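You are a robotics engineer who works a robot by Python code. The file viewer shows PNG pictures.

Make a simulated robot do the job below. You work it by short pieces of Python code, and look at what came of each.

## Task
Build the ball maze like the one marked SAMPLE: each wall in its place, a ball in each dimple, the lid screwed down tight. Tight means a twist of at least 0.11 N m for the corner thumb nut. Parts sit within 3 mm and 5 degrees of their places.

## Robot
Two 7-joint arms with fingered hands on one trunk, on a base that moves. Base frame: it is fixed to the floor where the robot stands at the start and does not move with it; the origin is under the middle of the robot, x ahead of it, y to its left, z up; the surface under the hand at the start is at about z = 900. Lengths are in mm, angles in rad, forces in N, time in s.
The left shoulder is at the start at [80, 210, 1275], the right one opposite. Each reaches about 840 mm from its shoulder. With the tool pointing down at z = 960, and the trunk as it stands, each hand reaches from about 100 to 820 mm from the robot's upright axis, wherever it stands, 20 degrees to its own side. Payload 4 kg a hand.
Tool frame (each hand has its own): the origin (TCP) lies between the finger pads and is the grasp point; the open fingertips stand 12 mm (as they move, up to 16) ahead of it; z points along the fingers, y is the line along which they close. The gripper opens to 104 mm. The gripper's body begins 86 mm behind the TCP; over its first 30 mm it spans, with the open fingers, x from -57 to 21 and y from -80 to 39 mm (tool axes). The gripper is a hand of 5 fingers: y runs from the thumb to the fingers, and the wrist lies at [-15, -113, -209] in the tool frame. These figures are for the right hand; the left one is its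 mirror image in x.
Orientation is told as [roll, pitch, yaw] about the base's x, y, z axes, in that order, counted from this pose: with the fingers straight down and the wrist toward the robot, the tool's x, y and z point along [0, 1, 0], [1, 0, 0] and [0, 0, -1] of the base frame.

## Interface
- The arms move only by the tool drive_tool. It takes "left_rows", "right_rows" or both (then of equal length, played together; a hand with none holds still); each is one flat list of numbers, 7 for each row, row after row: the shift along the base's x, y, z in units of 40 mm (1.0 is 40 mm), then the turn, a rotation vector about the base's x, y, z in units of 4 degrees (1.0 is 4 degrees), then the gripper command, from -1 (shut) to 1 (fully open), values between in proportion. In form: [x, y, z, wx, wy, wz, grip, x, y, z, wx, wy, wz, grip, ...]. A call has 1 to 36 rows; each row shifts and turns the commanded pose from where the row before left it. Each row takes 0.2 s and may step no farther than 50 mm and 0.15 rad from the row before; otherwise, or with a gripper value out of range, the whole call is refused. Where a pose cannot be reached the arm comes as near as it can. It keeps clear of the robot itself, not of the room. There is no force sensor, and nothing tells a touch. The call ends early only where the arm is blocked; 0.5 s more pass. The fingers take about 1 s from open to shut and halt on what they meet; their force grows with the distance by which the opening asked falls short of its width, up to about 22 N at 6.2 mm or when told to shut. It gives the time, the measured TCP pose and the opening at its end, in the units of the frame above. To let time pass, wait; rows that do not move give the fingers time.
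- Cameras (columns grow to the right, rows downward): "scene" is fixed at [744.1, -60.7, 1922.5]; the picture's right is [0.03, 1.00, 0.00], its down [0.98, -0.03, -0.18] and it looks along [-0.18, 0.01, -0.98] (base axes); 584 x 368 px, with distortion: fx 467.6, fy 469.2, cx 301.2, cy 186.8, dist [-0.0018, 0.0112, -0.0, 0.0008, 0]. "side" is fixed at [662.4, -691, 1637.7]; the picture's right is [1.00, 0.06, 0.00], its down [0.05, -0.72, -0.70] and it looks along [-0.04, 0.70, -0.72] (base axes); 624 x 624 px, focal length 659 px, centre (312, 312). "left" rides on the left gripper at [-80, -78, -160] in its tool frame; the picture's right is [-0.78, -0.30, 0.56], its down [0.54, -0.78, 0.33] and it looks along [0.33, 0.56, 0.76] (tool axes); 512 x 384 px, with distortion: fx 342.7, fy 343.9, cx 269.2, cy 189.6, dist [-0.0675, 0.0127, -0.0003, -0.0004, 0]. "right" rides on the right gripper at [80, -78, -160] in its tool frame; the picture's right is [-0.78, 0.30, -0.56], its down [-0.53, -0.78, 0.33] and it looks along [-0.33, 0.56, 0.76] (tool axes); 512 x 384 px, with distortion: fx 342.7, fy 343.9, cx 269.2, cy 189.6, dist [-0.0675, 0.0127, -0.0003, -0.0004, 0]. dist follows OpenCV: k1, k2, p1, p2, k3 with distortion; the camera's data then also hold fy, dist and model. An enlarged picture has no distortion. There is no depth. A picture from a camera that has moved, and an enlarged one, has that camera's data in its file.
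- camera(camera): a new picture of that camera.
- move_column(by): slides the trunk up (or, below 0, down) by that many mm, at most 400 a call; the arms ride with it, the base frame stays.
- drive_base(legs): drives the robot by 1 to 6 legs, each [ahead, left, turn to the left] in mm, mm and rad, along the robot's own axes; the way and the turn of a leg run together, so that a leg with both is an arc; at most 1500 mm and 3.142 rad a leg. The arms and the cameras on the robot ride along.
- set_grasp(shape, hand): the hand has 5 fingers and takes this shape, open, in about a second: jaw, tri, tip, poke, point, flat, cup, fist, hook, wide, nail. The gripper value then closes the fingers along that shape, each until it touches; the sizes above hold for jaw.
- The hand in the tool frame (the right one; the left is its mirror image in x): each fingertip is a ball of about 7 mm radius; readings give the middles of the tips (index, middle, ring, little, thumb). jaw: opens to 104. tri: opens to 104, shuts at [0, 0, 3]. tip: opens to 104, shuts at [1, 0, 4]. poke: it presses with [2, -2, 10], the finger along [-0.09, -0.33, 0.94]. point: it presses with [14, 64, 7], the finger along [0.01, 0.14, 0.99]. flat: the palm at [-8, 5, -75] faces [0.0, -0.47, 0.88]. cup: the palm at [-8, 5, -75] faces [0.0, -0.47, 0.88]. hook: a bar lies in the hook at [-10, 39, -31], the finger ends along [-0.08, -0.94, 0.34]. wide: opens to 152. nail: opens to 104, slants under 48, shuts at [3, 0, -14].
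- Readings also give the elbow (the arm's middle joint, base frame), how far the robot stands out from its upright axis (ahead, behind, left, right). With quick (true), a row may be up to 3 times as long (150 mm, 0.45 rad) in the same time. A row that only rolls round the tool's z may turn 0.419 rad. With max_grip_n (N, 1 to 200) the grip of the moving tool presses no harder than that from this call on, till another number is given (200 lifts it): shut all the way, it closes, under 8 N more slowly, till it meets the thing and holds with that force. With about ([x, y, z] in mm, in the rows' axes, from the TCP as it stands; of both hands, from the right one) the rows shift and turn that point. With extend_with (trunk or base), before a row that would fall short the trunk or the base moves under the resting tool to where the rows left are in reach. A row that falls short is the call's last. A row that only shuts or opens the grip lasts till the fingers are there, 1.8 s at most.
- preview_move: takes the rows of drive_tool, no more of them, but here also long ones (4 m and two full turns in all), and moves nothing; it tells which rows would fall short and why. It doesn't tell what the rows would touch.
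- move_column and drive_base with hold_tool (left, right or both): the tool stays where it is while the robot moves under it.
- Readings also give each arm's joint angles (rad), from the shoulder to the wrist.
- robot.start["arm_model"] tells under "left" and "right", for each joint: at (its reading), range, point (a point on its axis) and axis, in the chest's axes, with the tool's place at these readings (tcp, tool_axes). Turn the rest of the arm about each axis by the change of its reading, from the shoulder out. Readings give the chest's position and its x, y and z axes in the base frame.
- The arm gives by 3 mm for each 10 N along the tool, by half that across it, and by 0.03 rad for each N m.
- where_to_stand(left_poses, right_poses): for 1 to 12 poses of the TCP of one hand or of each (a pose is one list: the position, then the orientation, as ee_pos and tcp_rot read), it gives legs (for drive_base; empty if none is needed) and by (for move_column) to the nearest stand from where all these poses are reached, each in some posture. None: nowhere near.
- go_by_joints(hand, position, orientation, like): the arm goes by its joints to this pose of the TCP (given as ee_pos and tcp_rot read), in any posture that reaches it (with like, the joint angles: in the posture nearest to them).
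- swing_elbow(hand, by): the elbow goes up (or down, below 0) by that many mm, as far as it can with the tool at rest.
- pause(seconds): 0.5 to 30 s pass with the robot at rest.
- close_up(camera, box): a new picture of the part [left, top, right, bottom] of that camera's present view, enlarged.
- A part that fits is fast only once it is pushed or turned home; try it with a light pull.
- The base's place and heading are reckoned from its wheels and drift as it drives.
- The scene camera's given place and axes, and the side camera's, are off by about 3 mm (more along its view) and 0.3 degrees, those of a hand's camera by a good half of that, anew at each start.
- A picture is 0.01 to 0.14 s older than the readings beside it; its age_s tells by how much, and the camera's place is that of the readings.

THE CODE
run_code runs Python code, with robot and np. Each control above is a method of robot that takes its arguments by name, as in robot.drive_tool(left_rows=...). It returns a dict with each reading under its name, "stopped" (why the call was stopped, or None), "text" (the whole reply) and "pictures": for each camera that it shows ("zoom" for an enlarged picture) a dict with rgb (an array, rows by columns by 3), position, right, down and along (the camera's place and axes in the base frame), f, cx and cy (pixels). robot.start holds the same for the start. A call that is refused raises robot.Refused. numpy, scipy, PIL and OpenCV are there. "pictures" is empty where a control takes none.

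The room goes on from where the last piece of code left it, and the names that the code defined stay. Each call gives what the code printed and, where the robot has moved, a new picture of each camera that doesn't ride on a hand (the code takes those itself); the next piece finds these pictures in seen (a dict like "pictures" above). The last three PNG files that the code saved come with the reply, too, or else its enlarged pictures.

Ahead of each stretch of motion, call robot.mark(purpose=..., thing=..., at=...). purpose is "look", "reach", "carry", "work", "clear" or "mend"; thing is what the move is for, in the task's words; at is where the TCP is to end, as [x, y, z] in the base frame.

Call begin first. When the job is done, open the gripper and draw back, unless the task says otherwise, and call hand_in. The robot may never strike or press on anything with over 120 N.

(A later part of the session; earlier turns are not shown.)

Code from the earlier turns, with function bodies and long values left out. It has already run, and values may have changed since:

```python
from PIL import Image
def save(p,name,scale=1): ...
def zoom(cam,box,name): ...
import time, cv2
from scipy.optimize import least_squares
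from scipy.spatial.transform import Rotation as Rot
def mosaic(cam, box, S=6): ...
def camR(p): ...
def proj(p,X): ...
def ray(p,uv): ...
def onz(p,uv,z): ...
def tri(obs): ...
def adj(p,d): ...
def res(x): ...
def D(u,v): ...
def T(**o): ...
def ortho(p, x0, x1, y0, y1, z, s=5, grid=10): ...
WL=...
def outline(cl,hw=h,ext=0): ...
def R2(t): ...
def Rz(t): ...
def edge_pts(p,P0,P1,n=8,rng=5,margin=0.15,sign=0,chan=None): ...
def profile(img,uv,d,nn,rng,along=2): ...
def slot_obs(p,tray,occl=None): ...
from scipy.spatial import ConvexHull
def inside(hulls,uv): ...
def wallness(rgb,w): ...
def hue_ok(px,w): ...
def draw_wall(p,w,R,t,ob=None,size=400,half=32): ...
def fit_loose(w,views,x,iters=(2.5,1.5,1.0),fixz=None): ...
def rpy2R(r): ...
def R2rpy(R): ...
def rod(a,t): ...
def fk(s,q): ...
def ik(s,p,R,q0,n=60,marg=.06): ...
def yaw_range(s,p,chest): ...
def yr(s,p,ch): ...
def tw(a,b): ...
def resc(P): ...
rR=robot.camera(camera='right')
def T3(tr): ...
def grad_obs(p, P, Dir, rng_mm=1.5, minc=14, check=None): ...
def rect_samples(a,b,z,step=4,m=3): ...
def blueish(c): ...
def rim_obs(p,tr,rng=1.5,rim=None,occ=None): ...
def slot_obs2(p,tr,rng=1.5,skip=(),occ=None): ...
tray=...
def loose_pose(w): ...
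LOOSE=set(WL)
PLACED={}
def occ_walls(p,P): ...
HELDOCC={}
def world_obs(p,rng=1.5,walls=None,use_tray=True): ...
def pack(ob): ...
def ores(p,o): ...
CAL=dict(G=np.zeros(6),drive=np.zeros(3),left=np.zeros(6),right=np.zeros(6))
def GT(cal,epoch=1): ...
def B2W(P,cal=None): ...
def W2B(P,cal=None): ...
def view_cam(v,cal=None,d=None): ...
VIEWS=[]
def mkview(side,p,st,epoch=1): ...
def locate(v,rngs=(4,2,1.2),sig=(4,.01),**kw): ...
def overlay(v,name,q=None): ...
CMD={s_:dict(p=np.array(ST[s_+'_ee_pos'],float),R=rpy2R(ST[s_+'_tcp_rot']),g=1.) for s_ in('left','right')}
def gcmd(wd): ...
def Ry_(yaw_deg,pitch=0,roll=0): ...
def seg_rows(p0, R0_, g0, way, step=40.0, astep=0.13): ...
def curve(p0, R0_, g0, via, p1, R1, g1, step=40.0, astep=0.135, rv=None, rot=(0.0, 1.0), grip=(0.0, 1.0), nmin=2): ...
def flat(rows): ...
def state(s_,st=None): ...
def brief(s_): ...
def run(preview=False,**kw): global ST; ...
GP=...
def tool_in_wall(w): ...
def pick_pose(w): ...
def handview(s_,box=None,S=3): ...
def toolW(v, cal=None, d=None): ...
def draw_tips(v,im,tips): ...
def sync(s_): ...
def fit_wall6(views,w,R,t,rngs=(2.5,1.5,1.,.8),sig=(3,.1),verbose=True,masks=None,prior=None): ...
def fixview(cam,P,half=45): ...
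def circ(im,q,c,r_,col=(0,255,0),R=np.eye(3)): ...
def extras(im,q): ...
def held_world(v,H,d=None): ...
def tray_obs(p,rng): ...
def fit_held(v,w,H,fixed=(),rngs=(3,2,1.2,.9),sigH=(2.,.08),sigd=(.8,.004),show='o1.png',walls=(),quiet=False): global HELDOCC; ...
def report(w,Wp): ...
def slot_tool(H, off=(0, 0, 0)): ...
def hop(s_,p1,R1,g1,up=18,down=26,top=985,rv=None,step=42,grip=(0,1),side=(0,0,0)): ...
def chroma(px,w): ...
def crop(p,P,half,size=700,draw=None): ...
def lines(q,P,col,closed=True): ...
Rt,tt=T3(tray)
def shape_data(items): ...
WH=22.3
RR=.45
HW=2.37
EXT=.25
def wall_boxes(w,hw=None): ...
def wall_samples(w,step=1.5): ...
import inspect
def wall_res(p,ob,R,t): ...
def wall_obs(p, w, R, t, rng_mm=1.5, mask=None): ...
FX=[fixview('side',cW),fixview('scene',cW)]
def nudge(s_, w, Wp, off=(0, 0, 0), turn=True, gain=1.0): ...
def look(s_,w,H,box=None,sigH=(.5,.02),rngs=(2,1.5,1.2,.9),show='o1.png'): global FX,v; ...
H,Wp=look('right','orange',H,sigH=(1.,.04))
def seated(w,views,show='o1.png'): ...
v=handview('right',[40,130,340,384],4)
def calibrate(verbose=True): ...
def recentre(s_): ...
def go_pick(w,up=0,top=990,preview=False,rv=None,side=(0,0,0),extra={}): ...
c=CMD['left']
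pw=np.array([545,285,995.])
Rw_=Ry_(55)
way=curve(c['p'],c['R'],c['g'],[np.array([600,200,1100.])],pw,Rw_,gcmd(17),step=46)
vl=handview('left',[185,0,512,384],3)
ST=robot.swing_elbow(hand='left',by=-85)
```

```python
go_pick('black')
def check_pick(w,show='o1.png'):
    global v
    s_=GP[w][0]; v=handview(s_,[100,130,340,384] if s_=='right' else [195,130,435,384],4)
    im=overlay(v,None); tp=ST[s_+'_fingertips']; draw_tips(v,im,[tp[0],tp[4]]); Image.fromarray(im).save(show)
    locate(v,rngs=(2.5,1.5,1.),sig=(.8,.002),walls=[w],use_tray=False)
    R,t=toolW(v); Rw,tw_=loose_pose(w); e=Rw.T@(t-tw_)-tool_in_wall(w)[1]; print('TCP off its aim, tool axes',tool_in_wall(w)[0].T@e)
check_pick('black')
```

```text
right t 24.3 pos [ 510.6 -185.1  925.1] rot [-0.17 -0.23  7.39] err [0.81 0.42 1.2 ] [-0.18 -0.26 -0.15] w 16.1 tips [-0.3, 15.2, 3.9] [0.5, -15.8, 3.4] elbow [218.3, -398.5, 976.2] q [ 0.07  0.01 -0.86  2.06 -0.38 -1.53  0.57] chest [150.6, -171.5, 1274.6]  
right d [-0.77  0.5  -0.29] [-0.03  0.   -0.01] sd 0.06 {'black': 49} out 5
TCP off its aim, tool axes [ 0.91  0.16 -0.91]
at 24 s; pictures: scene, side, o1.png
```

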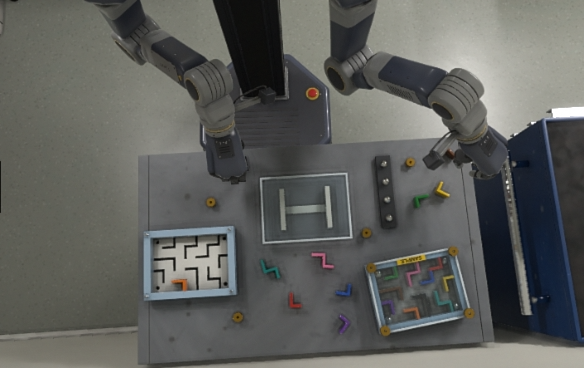

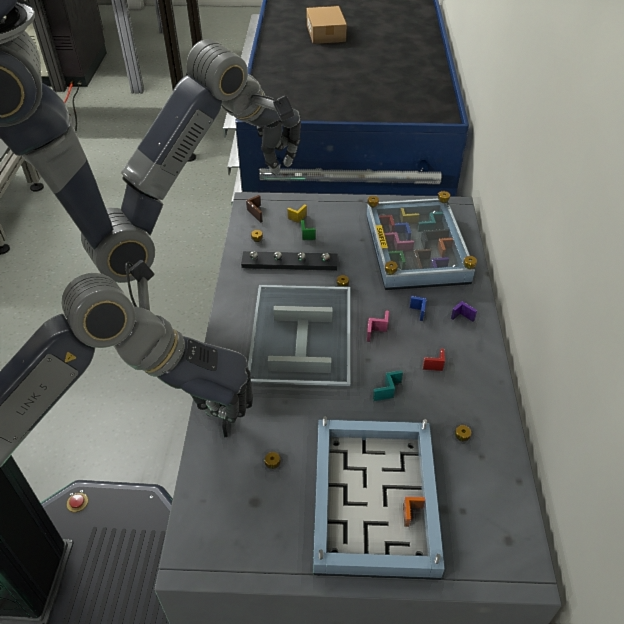

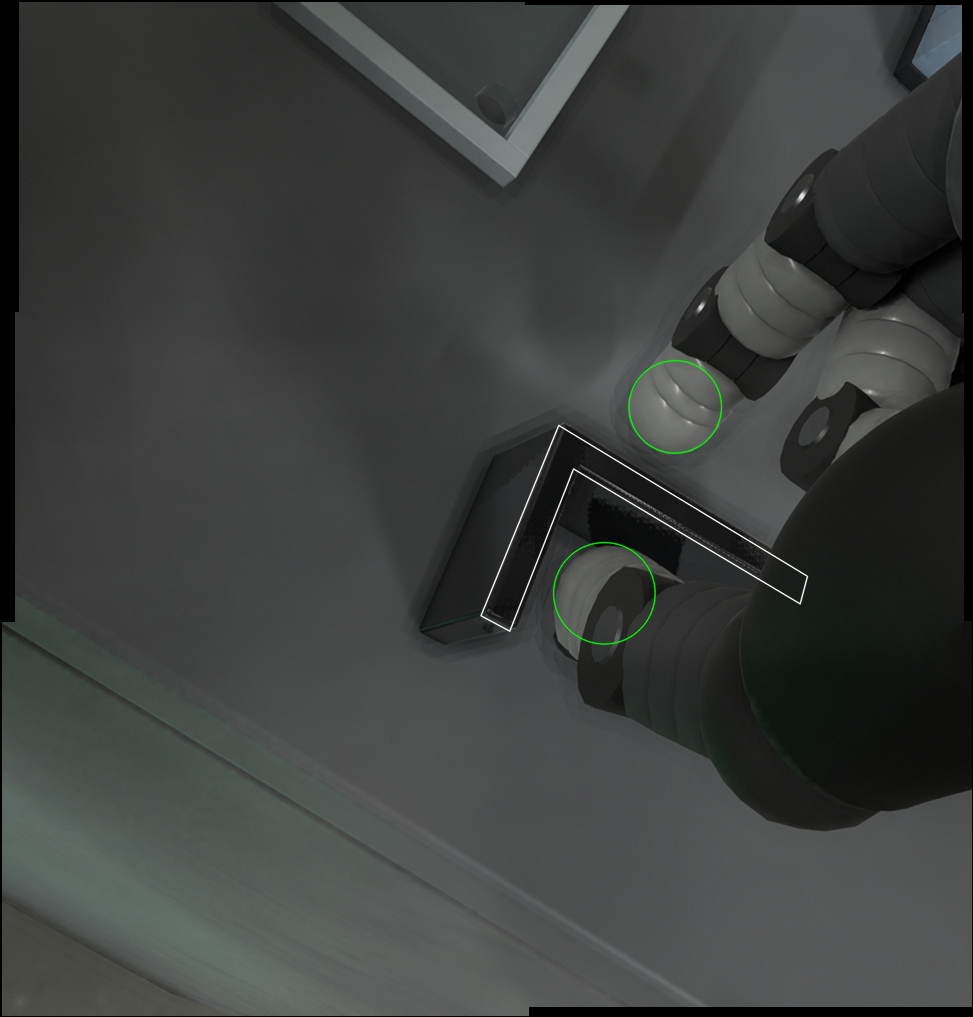

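```python
def nominal_H(w,dz=2.3,yaw=0,pitch=0):
    Rt_,tt_=tool_in_wall(w); Rt_=Rt_@Rot.from_rotvec(np.radians([pitch,0,yaw])).as_matrix(); return Rt_.T,-Rt_.T@(tt_-[0,0,dz])
def grab(w,dz=0,shift=(0,0)):
    global H,Wp,v
    s_=GP[w][0]; c=CMD[s_]; p=c['p']+[0,0,dz]+c['R']@[*shift,0]; R=c['R']
    R0w,t0w=toolW(v); Rw,tw_=loose_pose(w); H=(R0w.T@Rw,R0w.T@(tw_+[0,0,2-dz]-t0w))
    run(**{s_:([(p,R,gcmd(12),1)] if dz or any(shift) else [])+[(p,R,-1,1),(p,R,-1,1)]},max_grip_n=9)
    LOOSE.discard(w); inhand(w)
def inhand(w,rngs=(3.5,3,2,1.5,1.)):
    global H,Wp,v,FX
    s_=GP[w][0]; v=handview(s_,[100,130,340,384] if s_=='right' else [195,130,435,384],4)
    Wp=held_world(v,H); cW=Wp[0]@np.r_[np.mean(WL[w],0),10]+Wp[1]; FX=[fixview('side',cW),fixview('scene',cW)]
    H,Wp=fit_held(v,w,H,FX,sigH=(1.2,.08),rngs=rngs)
    print('TCP in wall',-H[0].T@H[1],'wall turned in hand',np.degrees(Rot.from_matrix(H[0]@tool_in_wall(w)[0]).as_rotvec()))
grab('black',dz=-1)
```

```text
right t 26.8 pos [ 509.2 -186.3  922.7] rot [-0.17 -0.11  7.51] err [-0.59 -0.78 -0.2 ] [-0.19 -0.15 -0.03] w 1.0 tips [0.0, 6.3, 3.2] [0.0, -8.7, 3.2] elbow [214.6, -395.3, 975.1] q [ 0.07  0.   -0.85  2.06 -0.38 -1.52  0.56] chest [150.6, -171.5, 1274.5]  
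view d [0.06 0.17 0.37] [ 0.08 -0.06 -0.1 ] n world 0 rms 0.00 | in hand moved [ 0.51 -1.51  0.52] [ 2.92  0.35 -5.98] n 39 [59, 2] rms [0.14 0.26 0.04] foot sd [0.23 0.29 0.52]
TCP in wall [26.72 13.37 21.11] wall turned in hand [ 3.16  0.58 -6.12]
at 27 s; pictures: scene, side, o1.png
```

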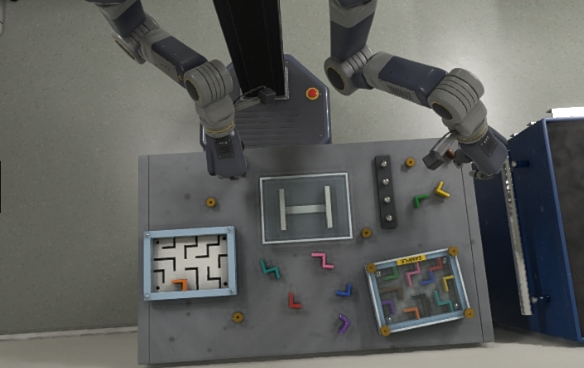

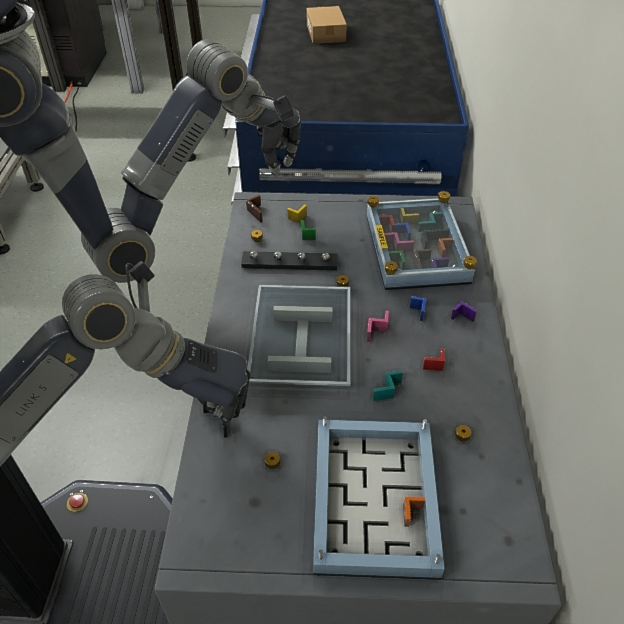

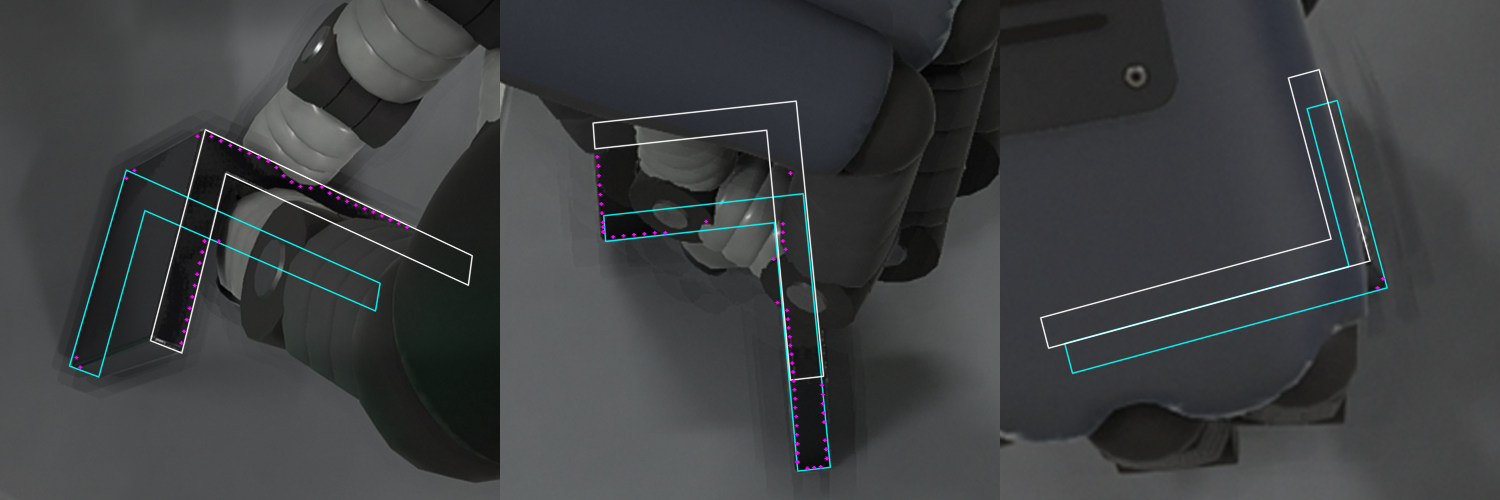

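```python
def carry(w,off=(0,0,3.5),top=990,rv=None,preview=False,up=22,side=(0,0,0)):
    global H,Wp
    s_=GP[w][0]; recentre(s_); p,R=slot_tool(H,off); way=hop(s_,p,R,-1,up=up,down=28,top=top,rv=rv,side=side)+[(p,R,-1,2)]
    if preview: print(np.degrees(R2rpy(R))); run(preview=True,**{s_:way}); return way
    robot.mark(purpose='carry',thing=w+' wall',at=p.round(1).tolist()); run(**{s_:way})
    if ST['stopped']: return
    H,Wp=look(s_,w,H,sigH=(.8,.025),rngs=(3,2.5,1.5,1.2,.9))
way=carry('black',(-1.5,0,4),preview=True); print(np.array([w_[0] for w_ in way]))
carry('black',(-1.5,0,4))
```

```text
[-0.39 -3.22 85.4 ]
18 rows: every row is in reach
right fingertips at the last pose, as now bent (base frame): [[733.0, -273.0, 934.0], [741.0, -286.0, 997.0], [758.0, -290.0, 1003.0], [769.0, -292.0, 1008.0], [733.0, -288.0, 935.0]]
[[ 509.61 -185.76  944.84]
 [ 521.37 -190.64  961.07]
 [ 539.66 -198.24  969.05]
 [ 558.87 -206.22  974.02]
 [ 578.37 -214.32  977.39]
 [ 598.01 -222.48  979.69]
 [ 617.72 -230.67  981.16]
 [ 637.46 -238.87  981.89]
 [ 657.22 -247.07  981.93]
 [ 676.96 -255.28  981.21]
 [ 696.66 -263.46  979.54]
 [ 716.18 -271.57  976.35]
 [ 734.31 -279.1   966.16]
 [ 734.31 -279.1   949.36]
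 [ 734.31 -279.1   938.16]
 [ 734.31 -279.1   938.16]]
right t 30.5 pos [ 734.7 -279.2  937.3] rot [-0.17 -3.55 85.6 ] err [ 0.39 -0.1  -0.86] [0.35 0.19 0.21] w 0.2 tips [0.0, 6.3, 3.2] [0.0, -8.7, 3.2] elbow [444.4, -458.8, 1080.2] q [ 0.29  0.92 -0.57  0.89  1.14 -1.53 -1.31] chest [153.2, -173.0, 1275.1]  
view d [-1.81  1.29  0.43] [-0.06  0.    0.03] n world 220 rms 0.03 | in hand moved [-1.26 -0.57  0.23] [ 1.6  -0.81  3.28] n 42 [23, 0] rms [0.56 1.08 0.  ] foot sd [0.32 0.38 0.66]
black against slot: turn [-1.35 -0.26 -3.09] foot offsets [[-1.78, -1.43, 3.51], [-1.71, 0.97, 3.28], [-3.13, 1.01, 3.9]]
at 31 s; pictures: scene, side, o1.png
```

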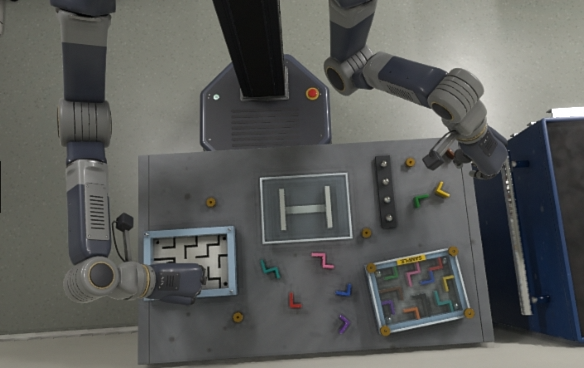

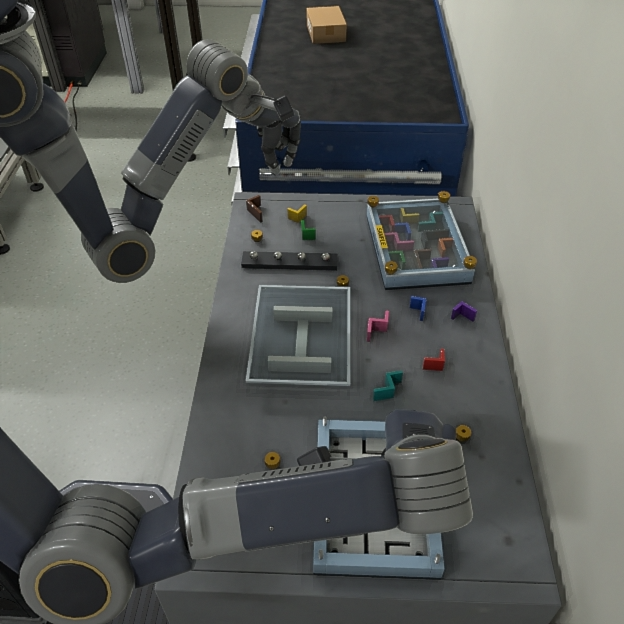

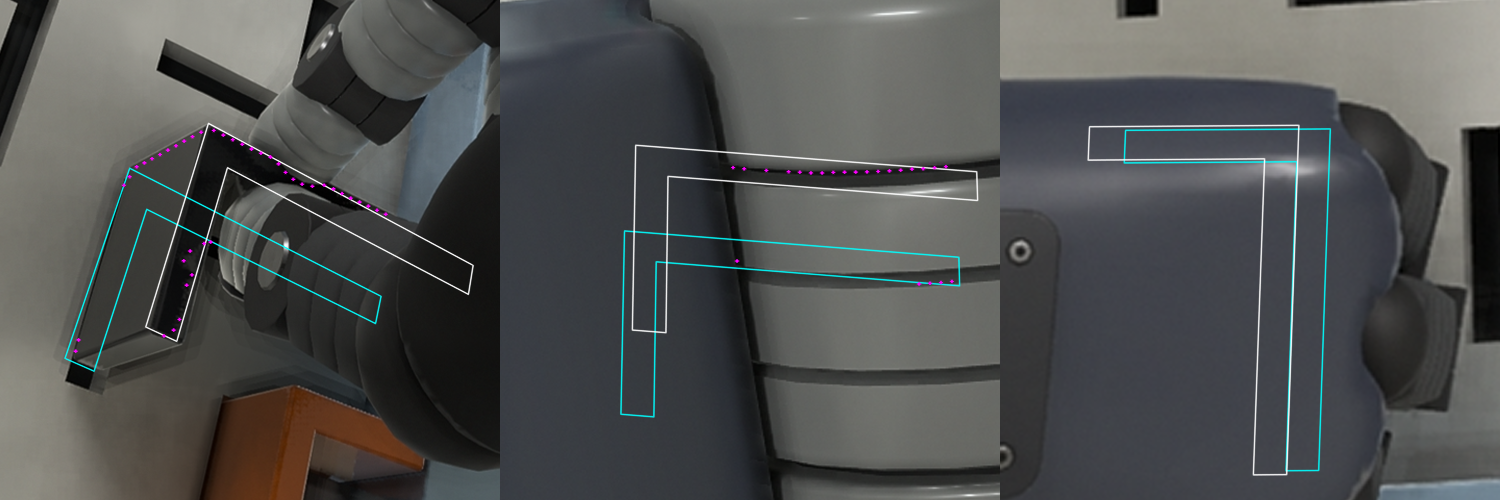

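```python
Rd=Rot.from_rotvec(np.radians([1.6,-.81,3.28])).as_matrix(); c_=np.array([0,0,4.])
H=(Rd.T@H[0],Rd.T@(H[1]-c_-[-1.26,-.57,.23])+c_); Hp=H
Wp=held_world(v,H); report('black',Wp)
def closeview(v,box):
    p_=robot.close_up(camera=v['side'],box=box)['pictures']['zoom']; vv=dict(v); vv['p']=p_; return view_cam(vv,d=v['d'])
def wire(q,w,Wp,slot=True):
    o=outline(WL[w],HW,EXT); n=len(o)
    lines(q,np.c_[o,np.zeros(n)]@Wp[0].T+Wp[1],(0,255,255)); lines(q,np.c_[o,np.full(n,WH)]@Wp[0].T+Wp[1],(255,255,255))
    if slot: Rt,tt=T3(tray); o=outline(WL[w],2.78,.5); lines(q,np.c_[o,np.zeros(n)]@Rt.T+tt,(255,255,0))
vz=dict(v); vz['p']=mosaic('right',[170,200,320,330],S=6); q=view_cam(vz,d=v['d'])
q1=crop(q,Wp[0]@[20,4,10]+Wp[1],30,900); q1['rgb']=(255*(q1['rgb']/255.)**.6).astype(np.uint8); q2=dict(q1); q2['rgb']=q1['rgb'].copy(); wire(q2,'black',Wp)
Image.fromarray(np.hstack([q1['rgb'],q2['rgb']])).save('o1.png')
```

```text
black against slot: turn [0.29 0.19 0.24] foot offsets [[-2.96, 1.46, 3.47], [-2.96, 1.28, 3.62], [-2.85, 1.28, 3.48]]
at 31 s; pictures: o1.png
```

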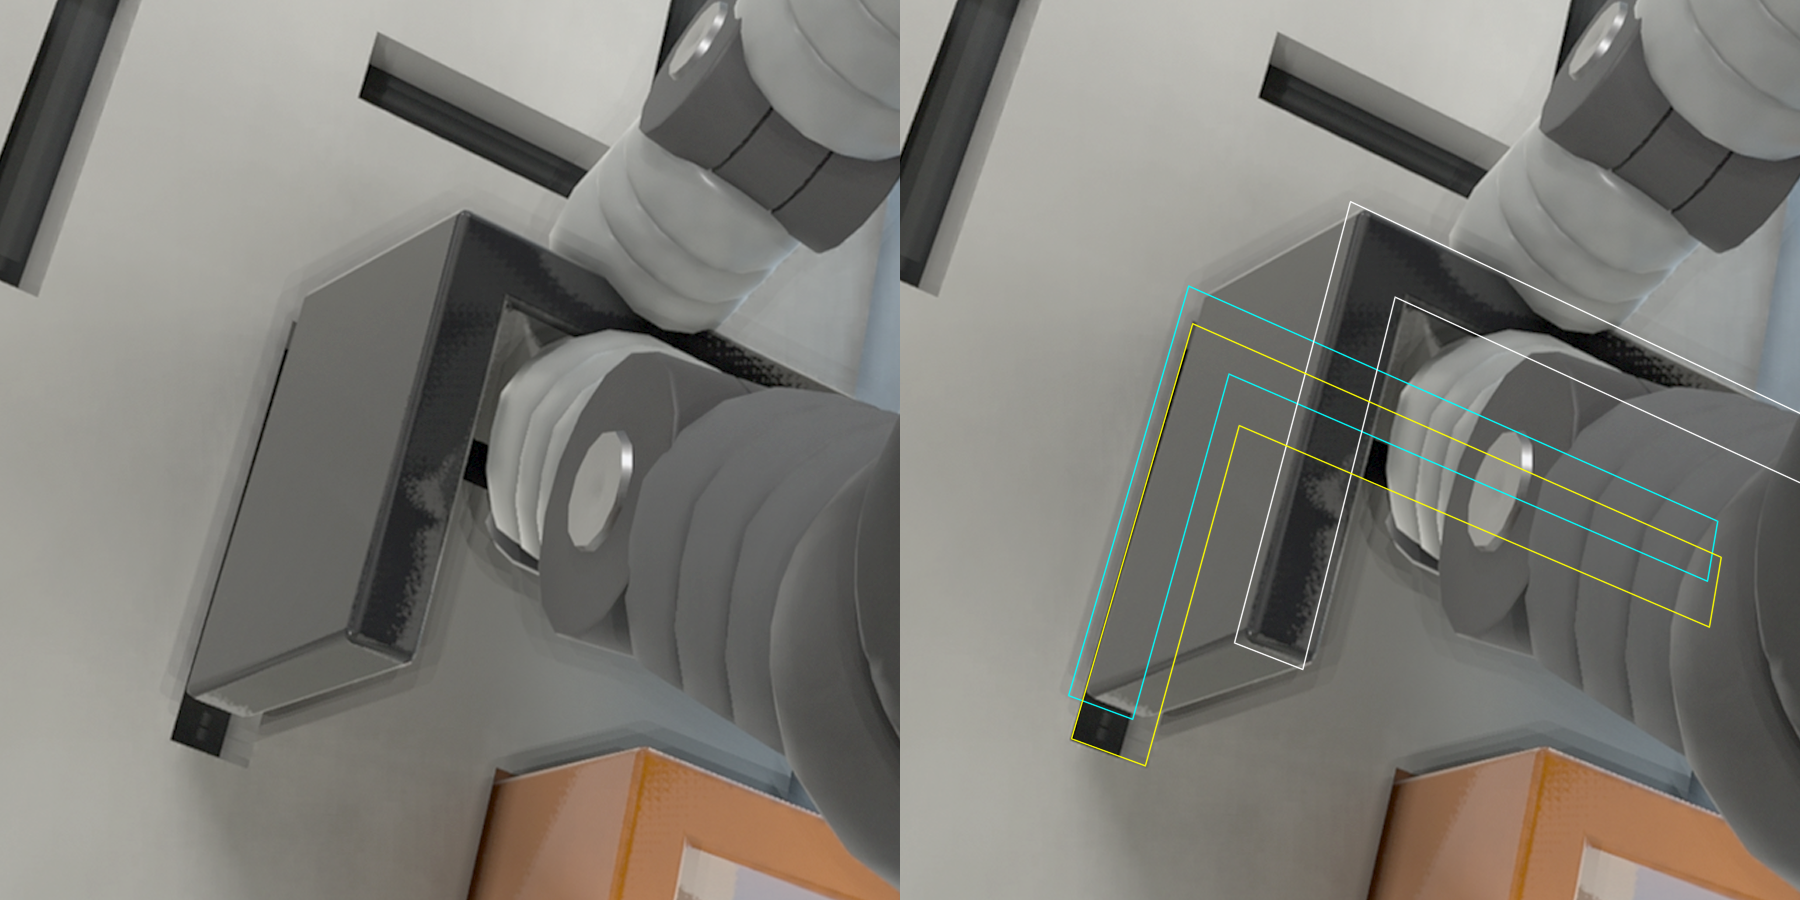

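```python
def tool_cam(v,q):
    # camera q expressed in the tool frame
    R,t=toolW(v); qq=dict(q); qq['position']=R.T@(q['position']-t); qq['right'],qq['down'],qq['along']=camR(q)@R; return qq
def edge_fit(qt,w,H,edges,rngs=(1.6,.8,.5),sig=(.7,.4,.5,.03),bias=.13,verbose=True):
    # edges: (A,B,t0,t1) on the core box, A->B with the outside to be found; returns H
    c=np.array([0,0,4.]); x=np.zeros(6)
    def Hx(x): Rd=Rot.from_rotvec(x[3:]).as_matrix(); return Rd@H[0],Rd@(H[1]-c)+c+x[:3]
    P=[];Dr=[]
    for A,B,t0,t1 in edges:
        A,B=np.array(A,float),np.array(B,float); L=np.linalg.norm(B-A)
        for t in np.linspace(t0,t1,max(3,int(L*(t1-t0)/1.))): P.append(A+(B-A)*t); Dr.append((B-A)/L)
    P,Dr=np.array(P),np.array(Dr)
    for rg in rngs:
        R,t=Hx(x); Pw=P@R.T+t; uv=proj(qt,Pw); d=proj(qt,Pw+Dr@R.T)-uv; d/=np.linalg.norm(d,axis=1)[:,None]; n=np.c_[-d[:,1],d[:,0]]
        hulls=[ConvexHull(proj(qt,b@R.T+t)).equations for b in wall_boxes(w)]; n[inside(hulls,uv+n*1.)]*=-1
        ppm=qt['f']/((Pw-qt['position'])@camR(qt)[2]); img=cv2.GaussianBlur(qt['rgb'].astype(np.float32),(0,0),.09*ppm.mean()); ob=[]
        for i in range(len(P)):
            ts,pr=profile(img,uv[i]+n[i]*ppm[i]*(RR+bias),d[i],n[i],rg*ppm[i],int(.5*ppm[i])); g=np.linalg.norm(np.gradient(pr,axis=0),axis=1); j=g.argmax()
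            if 0<j<len(g)-1: ob.append((P[i],uv[i]+n[i]*ts[j],n[i],ppm[i]))
        s=least_squares(lambda x:np.r_[np.arcsinh(wall_res(qt,ob,*Hx(x))/.12)*.7,x[:3]/sig[:3],x[3:]/sig[3]],x,x_scale=[1,1,1,.03,.03,.03]); x=s.x
    if verbose: print('in hand moved',x[:3],np.degrees(x[3:]),'n',len(ob),'rms %.2f'%(np.median(np.abs(wall_res(qt,ob,*Hx(x))))*1.48),'sd',np.sqrt(np.diag(np.linalg.inv(s.jac.T@s.jac)))[:3])
    return Hx(x),ob
o=outline(WL['black'],HW-RR,EXT-RR); print(o); zb,zt=RR,WH-RR
def cor(i,z): return [*o[i],z]
EB=[(cor(1,zb),cor(1,zt),.08,.92),(cor(1,zb),cor(2,zb),.03,.95),(cor(1,zt),cor(0,zt),.03,.14),(cor(1,zt),cor(0,zt),.5,.7),(cor(4,zt),cor(3,zt),.55,.95),(cor(3,zb),cor(3,zt),.1,.9),(cor(2,zb),cor(3,zb),.1,.6)]
qt=tool_cam(v,q); H1=(H[0],H[1]+[-.6,0,0])
H,ob=edge_fit(qt,'black',H1,EB); Wp=held_world(v,H); report('black',Wp)
q2=dict(q1); q2['rgb']=q1['rgb'].copy(); wire(q2,'black',Wp)
for o_ in ob:
    oo,dd=ray(q,o_[1]+o_[2]*o_[3]*(RR+.13)); cv2.circle(q2['rgb'],tuple(proj(q2,oo+dd*200)[0].round().astype(int)),2,(255,0,255),-1)
Image.fromarray(q2['rgb']).save('o1.png')
H1_,_=edge_fit(qt,'black',H,EB,sig=(5,5,5,.1)); report('black',held_world(v,H1_))
```

```text
[[ 56.3   13.92]
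 [ 10.08  13.92]
 [ 10.08 -14.05]
 [ 13.92 -14.05]
 [ 13.92  10.08]
 [ 56.3   10.08]]
in hand moved [-0.97  0.25  0.91] [ 0.54 -0.7   1.5 ] n 85 rms 0.10 sd [0.12 0.15 0.35]
black against slot: turn [-0.3  -0.37 -1.3 ] foot offsets [[-1.25, 0.61, 2.89], [-1.24, 1.63, 2.61], [-1.84, 1.63, 2.74]]
in hand moved [-0.46  0.66  1.68] [ 0.4   0.26 -0.51] n 85 rms 0.07 sd [0.17 0.22 0.55]
black against slot: turn [-0.68 -0.1  -0.78] foot offsets [[-0.77, 1.49, 1.12], [-0.77, 2.1, 1.03], [-1.12, 2.1, 1.34]]
at 31 s; pictures: o1.png
```

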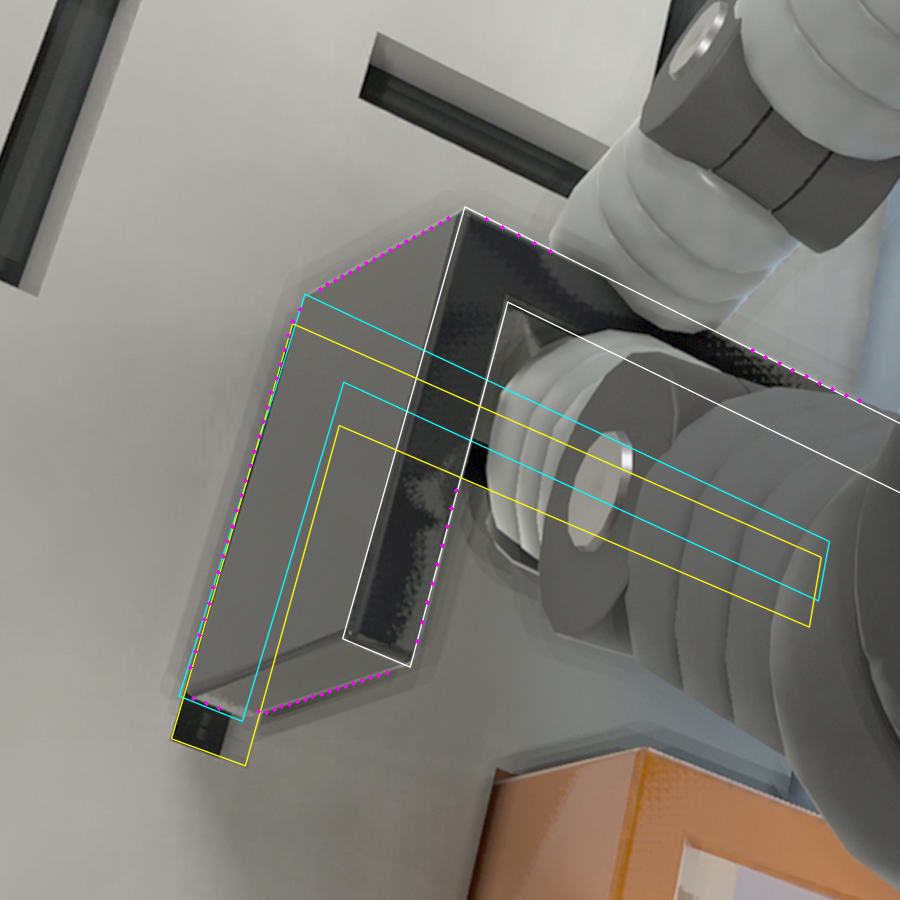

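```python
def edge_fit(qt,w,H,edges,rngs=(1.,.7,.5),sig=(.7,.4,.5,.03),bias=.1,verbose=True,H0=None):
    c=np.array([0,0,4.]); x=np.zeros(6)
    def Hx(x): Rd=Rot.from_rotvec(x[3:]).as_matrix(); return Rd@H[0],Rd@(H[1]-c)+c+x[:3]
    if H0 is not None:
        Rd=H0[0]@H[0].T; x=np.r_[H0[1]-(Rd@(H[1]-c)+c),Rot.from_matrix(Rd).as_rotvec()]
    P=[];Dr=[]
    for A,B,t0,t1 in edges:
        A,B=np.array(A,float),np.array(B,float); L=np.linalg.norm(B-A)
        for t in np.linspace(t0,t1,max(3,int(L*(t1-t0)/1.))): P.append(A+(B-A)*t); Dr.append((B-A)/L)
    P,Dr=np.array(P),np.array(Dr)
    for rg in rngs:
        R,t=Hx(x); Pw=P@R.T+t; uv=proj(qt,Pw); d=proj(qt,Pw+Dr@R.T)-uv; d/=np.linalg.norm(d,axis=1)[:,None]; n=np.c_[-d[:,1],d[:,0]]
        hulls=[ConvexHull(proj(qt,b@R.T+t)).equations for b in wall_boxes(w)]; n[inside(hulls,uv+n*1.)]*=-1
        ppm=qt['f']/((Pw-qt['position'])@camR(qt)[2]); img=cv2.GaussianBlur(qt['rgb'].astype(np.float32),(0,0),.06*ppm.mean()); ob=[]
        for i in range(len(P)):
            ts,pr=profile(img,uv[i]+n[i]*ppm[i]*(RR+bias),d[i],n[i],rg*ppm[i],int(.5*ppm[i])); g=np.linalg.norm(np.gradient(pr,axis=0),axis=1)
            pk=[j for j in range(1,len(g)-1) if g[j]>=g[j-1] and g[j]>=g[j+1] and g[j]>.3*g.max()]
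            if not pk: continue
            j=g.argmax()
            if pr[j].mean()>pr[max(j-6,0)].mean() and pr[:j+1].mean(1).min()<.6*pr[0].mean(): j=pk[0]   # a dark gap lies between wall and floor
            if 0<j<len(g)-1: ob.append((P[i],uv[i]+n[i]*ts[j],n[i],ppm[i]))
        s=least_squares(lambda x:np.r_[np.arcsinh(wall_res(qt,ob,*Hx(x))/.12)*.7,x[:3]/sig[:3],x[3:]/sig[3]],x,x_scale=[1,1,1,.03,.03,.03]); x=s.x
    if verbose: print('in hand moved',x[:3],np.degrees(x[3:]),'n',len(ob),'rms %.2f'%(np.median(np.abs(wall_res(qt,ob,*Hx(x))))*1.48),'sd',np.sqrt(np.diag(np.linalg.inv(s.jac.T@s.jac)))[:3])
    return Hx(x),ob
EB[1]=(cor(1,zb),cor(2,zb),.03,.6)
def show_fit(q,w,Wp,ob,name='o1.png',half=30,size=1100,gam=.6,c=None):
    q2=crop(q,Wp[0]@(np.r_[np.mean(WL[w],0),10] if c is None else c)+Wp[1],half,size); q2['rgb']=(255*(q2['rgb']/255.)**gam).astype(np.uint8); wire(q2,w,Wp)
    for o_ in ob:
        oo,dd=ray(q,o_[1]+o_[2]*o_[3]*(RR+.1)); cv2.circle(q2['rgb'],tuple(proj(q2,oo+dd*200)[0].round().astype(int)),2,(255,0,255),-1)
    Image.fromarray(q2['rgb']).save(name)
H0=(Hp[0],Hp[1]+[-.9,0,0])
H,ob=edge_fit(qt,'black',Hp,EB,H0=H0,sig=(1.,.4,.5,.03)); Wp=held_world(v,H); report('black',Wp); show_fit(q,'black',Wp,ob,c=[20,4,10])
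H1_,_=edge_fit(qt,'black',H,EB,sig=(5,5,5,.1)); report('black',held_world(v,H1_))
```

```text
in hand moved [-1.62  0.23  0.71] [ 0.26 -0.89  1.56] n 75 rms 0.07 sd [0.12 0.16 0.37]
black against slot: turn [-0.04 -0.58 -1.37] foot offsets [[-1.14, 0.64, 3.19], [-1.13, 1.7, 2.74], [-1.76, 1.71, 2.76]]
in hand moved [-0.43  0.6   1.48] [ 0.31  0.11 -0.46] n 75 rms 0.03 sd [0.18 0.24 0.58]
black against slot: turn [-0.34 -0.46 -0.91] foot offsets [[-0.65, 1.44, 1.69], [-0.65, 2.14, 1.33], [-1.06, 2.15, 1.49]]
at 31 s; pictures: o1.png
```

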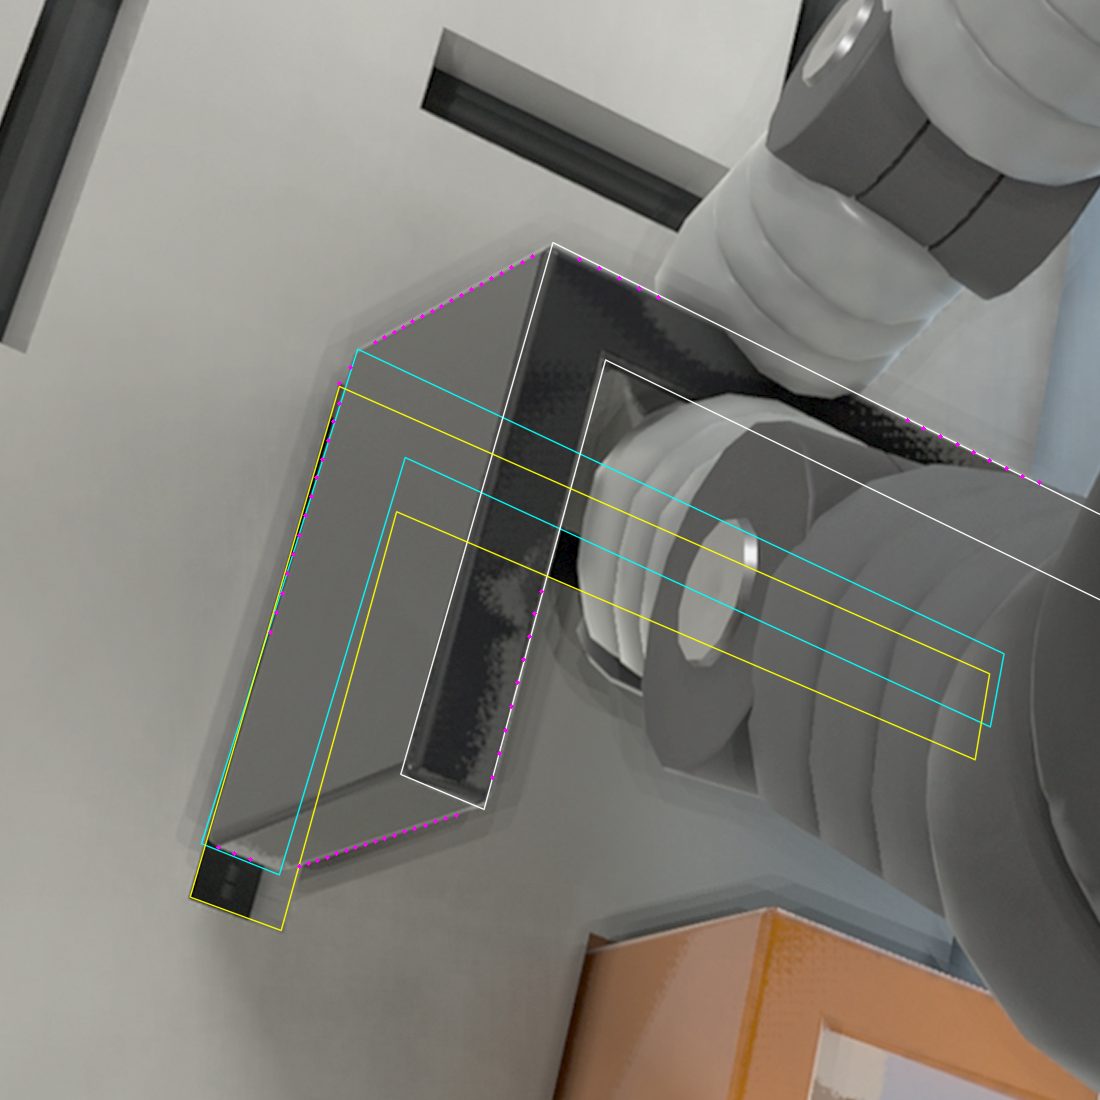

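```python
def mixH(A,B,f=.5):
    Rm=Rot.from_rotvec(f*Rot.from_matrix(B[0]@A[0].T).as_rotvec()).as_matrix()@A[0]; pc=-A[0].T@A[1]
    return Rm,(1-f)*(A[0]@pc+A[1])+f*(B[0]@pc+B[1])-Rm@pc
H=mixH(H,H1_,.5); Hfree=H1_; Wp=held_world(v,H); report('black',Wp)
def ray_off(w,Wp,z):
    Rt,tt=T3(tray); f=Wp[0]@np.r_[np.mean(WL[w],0),0]+Wp[1]; d=Rt.T@(view_cam(v,d=v['d'])['position']-f); return d/d[2]*z
print(ray_off('black',Wp,1.6))
p,R=nudge('right','black',Wp,ray_off('black',Wp,1.6))
run(right=[(p,R,-1,1),(p,R,-1,2)])
def look1(w,edges,H,c=None):
    global v,q
    s_=GP[w][0]; d0=v['d']*.6; v=handview(s_,[40,130,340,384] if s_=='right' else [195,130,495,384],4); v['d']=d0
    global HELDOCC; HELDOCC={w:held_world(v,H)}; locate(v,rngs=(2.5,1.2,.8),sig=(1,.004),walls=[]); HELDOCC={}
    vz=dict(v); vz['p']=mosaic(s_,[170,200,320,330] if s_=='right' else [218,200,368,330],S=6); q=view_cam(vz,d=v['d'])
    Hn,ob=edge_fit(tool_cam(v,q),w,H,edges,sig=(.4,.25,.25,.015)); Wp=held_world(v,Hn); report(w,Wp); show_fit(q,w,Wp,ob,c=c)
    return Hn,Wp
EB[1]=(cor(1,zb),cor(2,zb),.03,.95)
H,Wp=look1('black',EB,H,c=[20,4,10])
```

```text
black against slot: turn [-0.19 -0.52 -1.14] foot offsets [[-0.9, 1.04, 2.44], [-0.89, 1.92, 2.04], [-1.41, 1.93, 2.12]]
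[-0.81 -0.61  1.6 ]
right t 31.2 pos [ 734.7 -281.6  937.5] rot [ 0.46 -3.61 86.57] err [ 0.06 -0.16 -0.11] [0.27 0.3  0.09] w 0.2 tips [0.0, 6.3, 3.2] [0.0, -8.7, 3.2] elbow [450.2, -460.2, 1086.1] q [ 0.28  0.94 -0.57  0.86  1.14 -1.54 -1.33] chest [153.2, -173.0, 1275.1]  
right d [-0.9  -0.19 -0.28] [-0.07 -0.03  0.04] sd 0.04 {'tray': 221} out 0
in hand moved [0.89 0.23 0.2 ] [ 0.6  -0.09  0.33] n 82 rms 0.09 sd [0.1  0.09 0.22]
black against slot: turn [-0.69  0.05 -0.45] foot offsets [[-1.16, -2.33, 1.46], [-1.16, -1.98, 1.49], [-1.36, -1.98, 1.81]]
at 31 s; pictures: scene, side, o1.png
```

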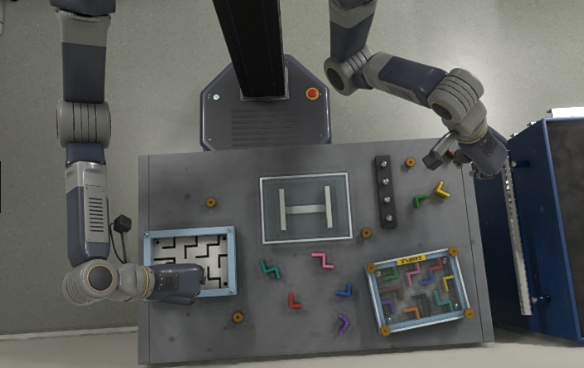

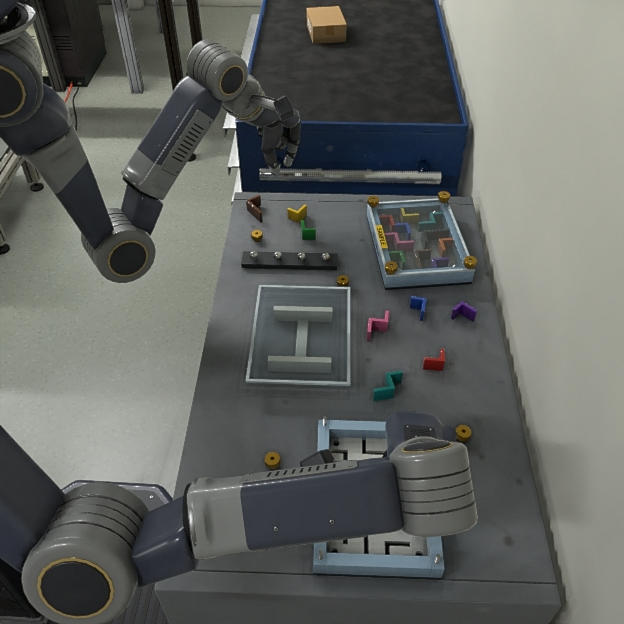

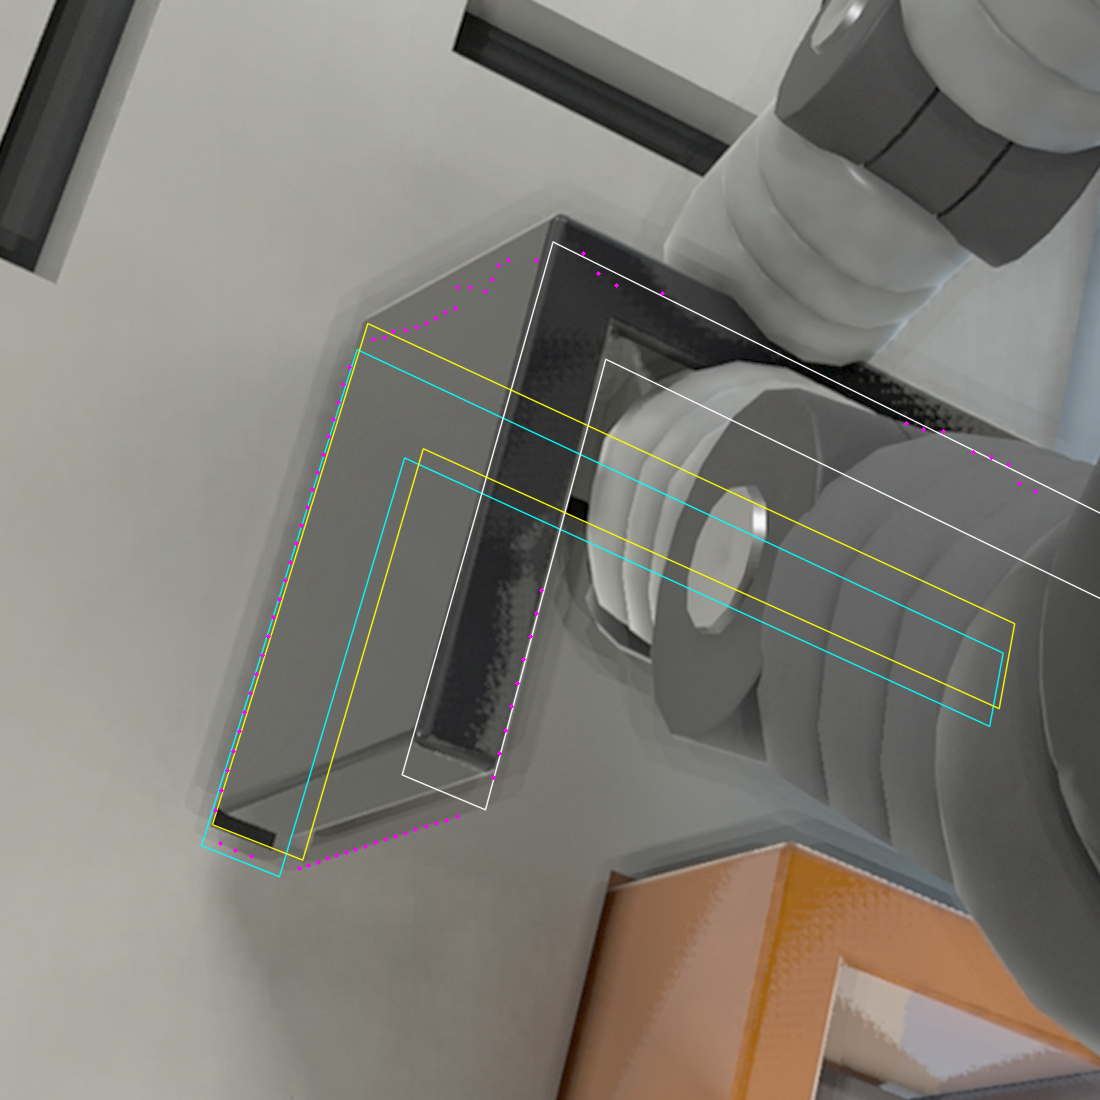

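```python
pn=robot.camera(camera='right')['pictures']['right']
a=cv2.resize(pn['rgb'],None,fx=2.5,fy=2.5,interpolation=cv2.INTER_CUBIC); b=cv2.resize(rR['pictures']['right']['rgb'],None,fx=2.5,fy=2.5,interpolation=cv2.INTER_CUBIC)
e=cv2.Canny(cv2.GaussianBlur(b,(0,0),1.5),20,45); a=a.copy(); a[e>0]=(255,0,255); Image.fromarray(a).save('o1.png')
qa=tool_cam(v,q); A=crop(qt,[0,0,0],45,800); B=crop(qa,[0,0,0],45,800)
e=cv2.Canny(cv2.GaussianBlur(A['rgb'],(0,0),1.),20,45); b=B['rgb'].copy(); b[e>0]=(255,0,255); Image.fromarray(np.hstack([A['rgb'],b])).save('o2.png')
print(qt['position'],qa['position'],qt['along'],qa['along'])
```

```text
[  78.46  -75.73 -158.84] [  79.83  -73.43 -158.9 ] [-0.33  0.56  0.76] [-0.33  0.56  0.76]
at 31 s; pictures: o1.png, o2.png
```

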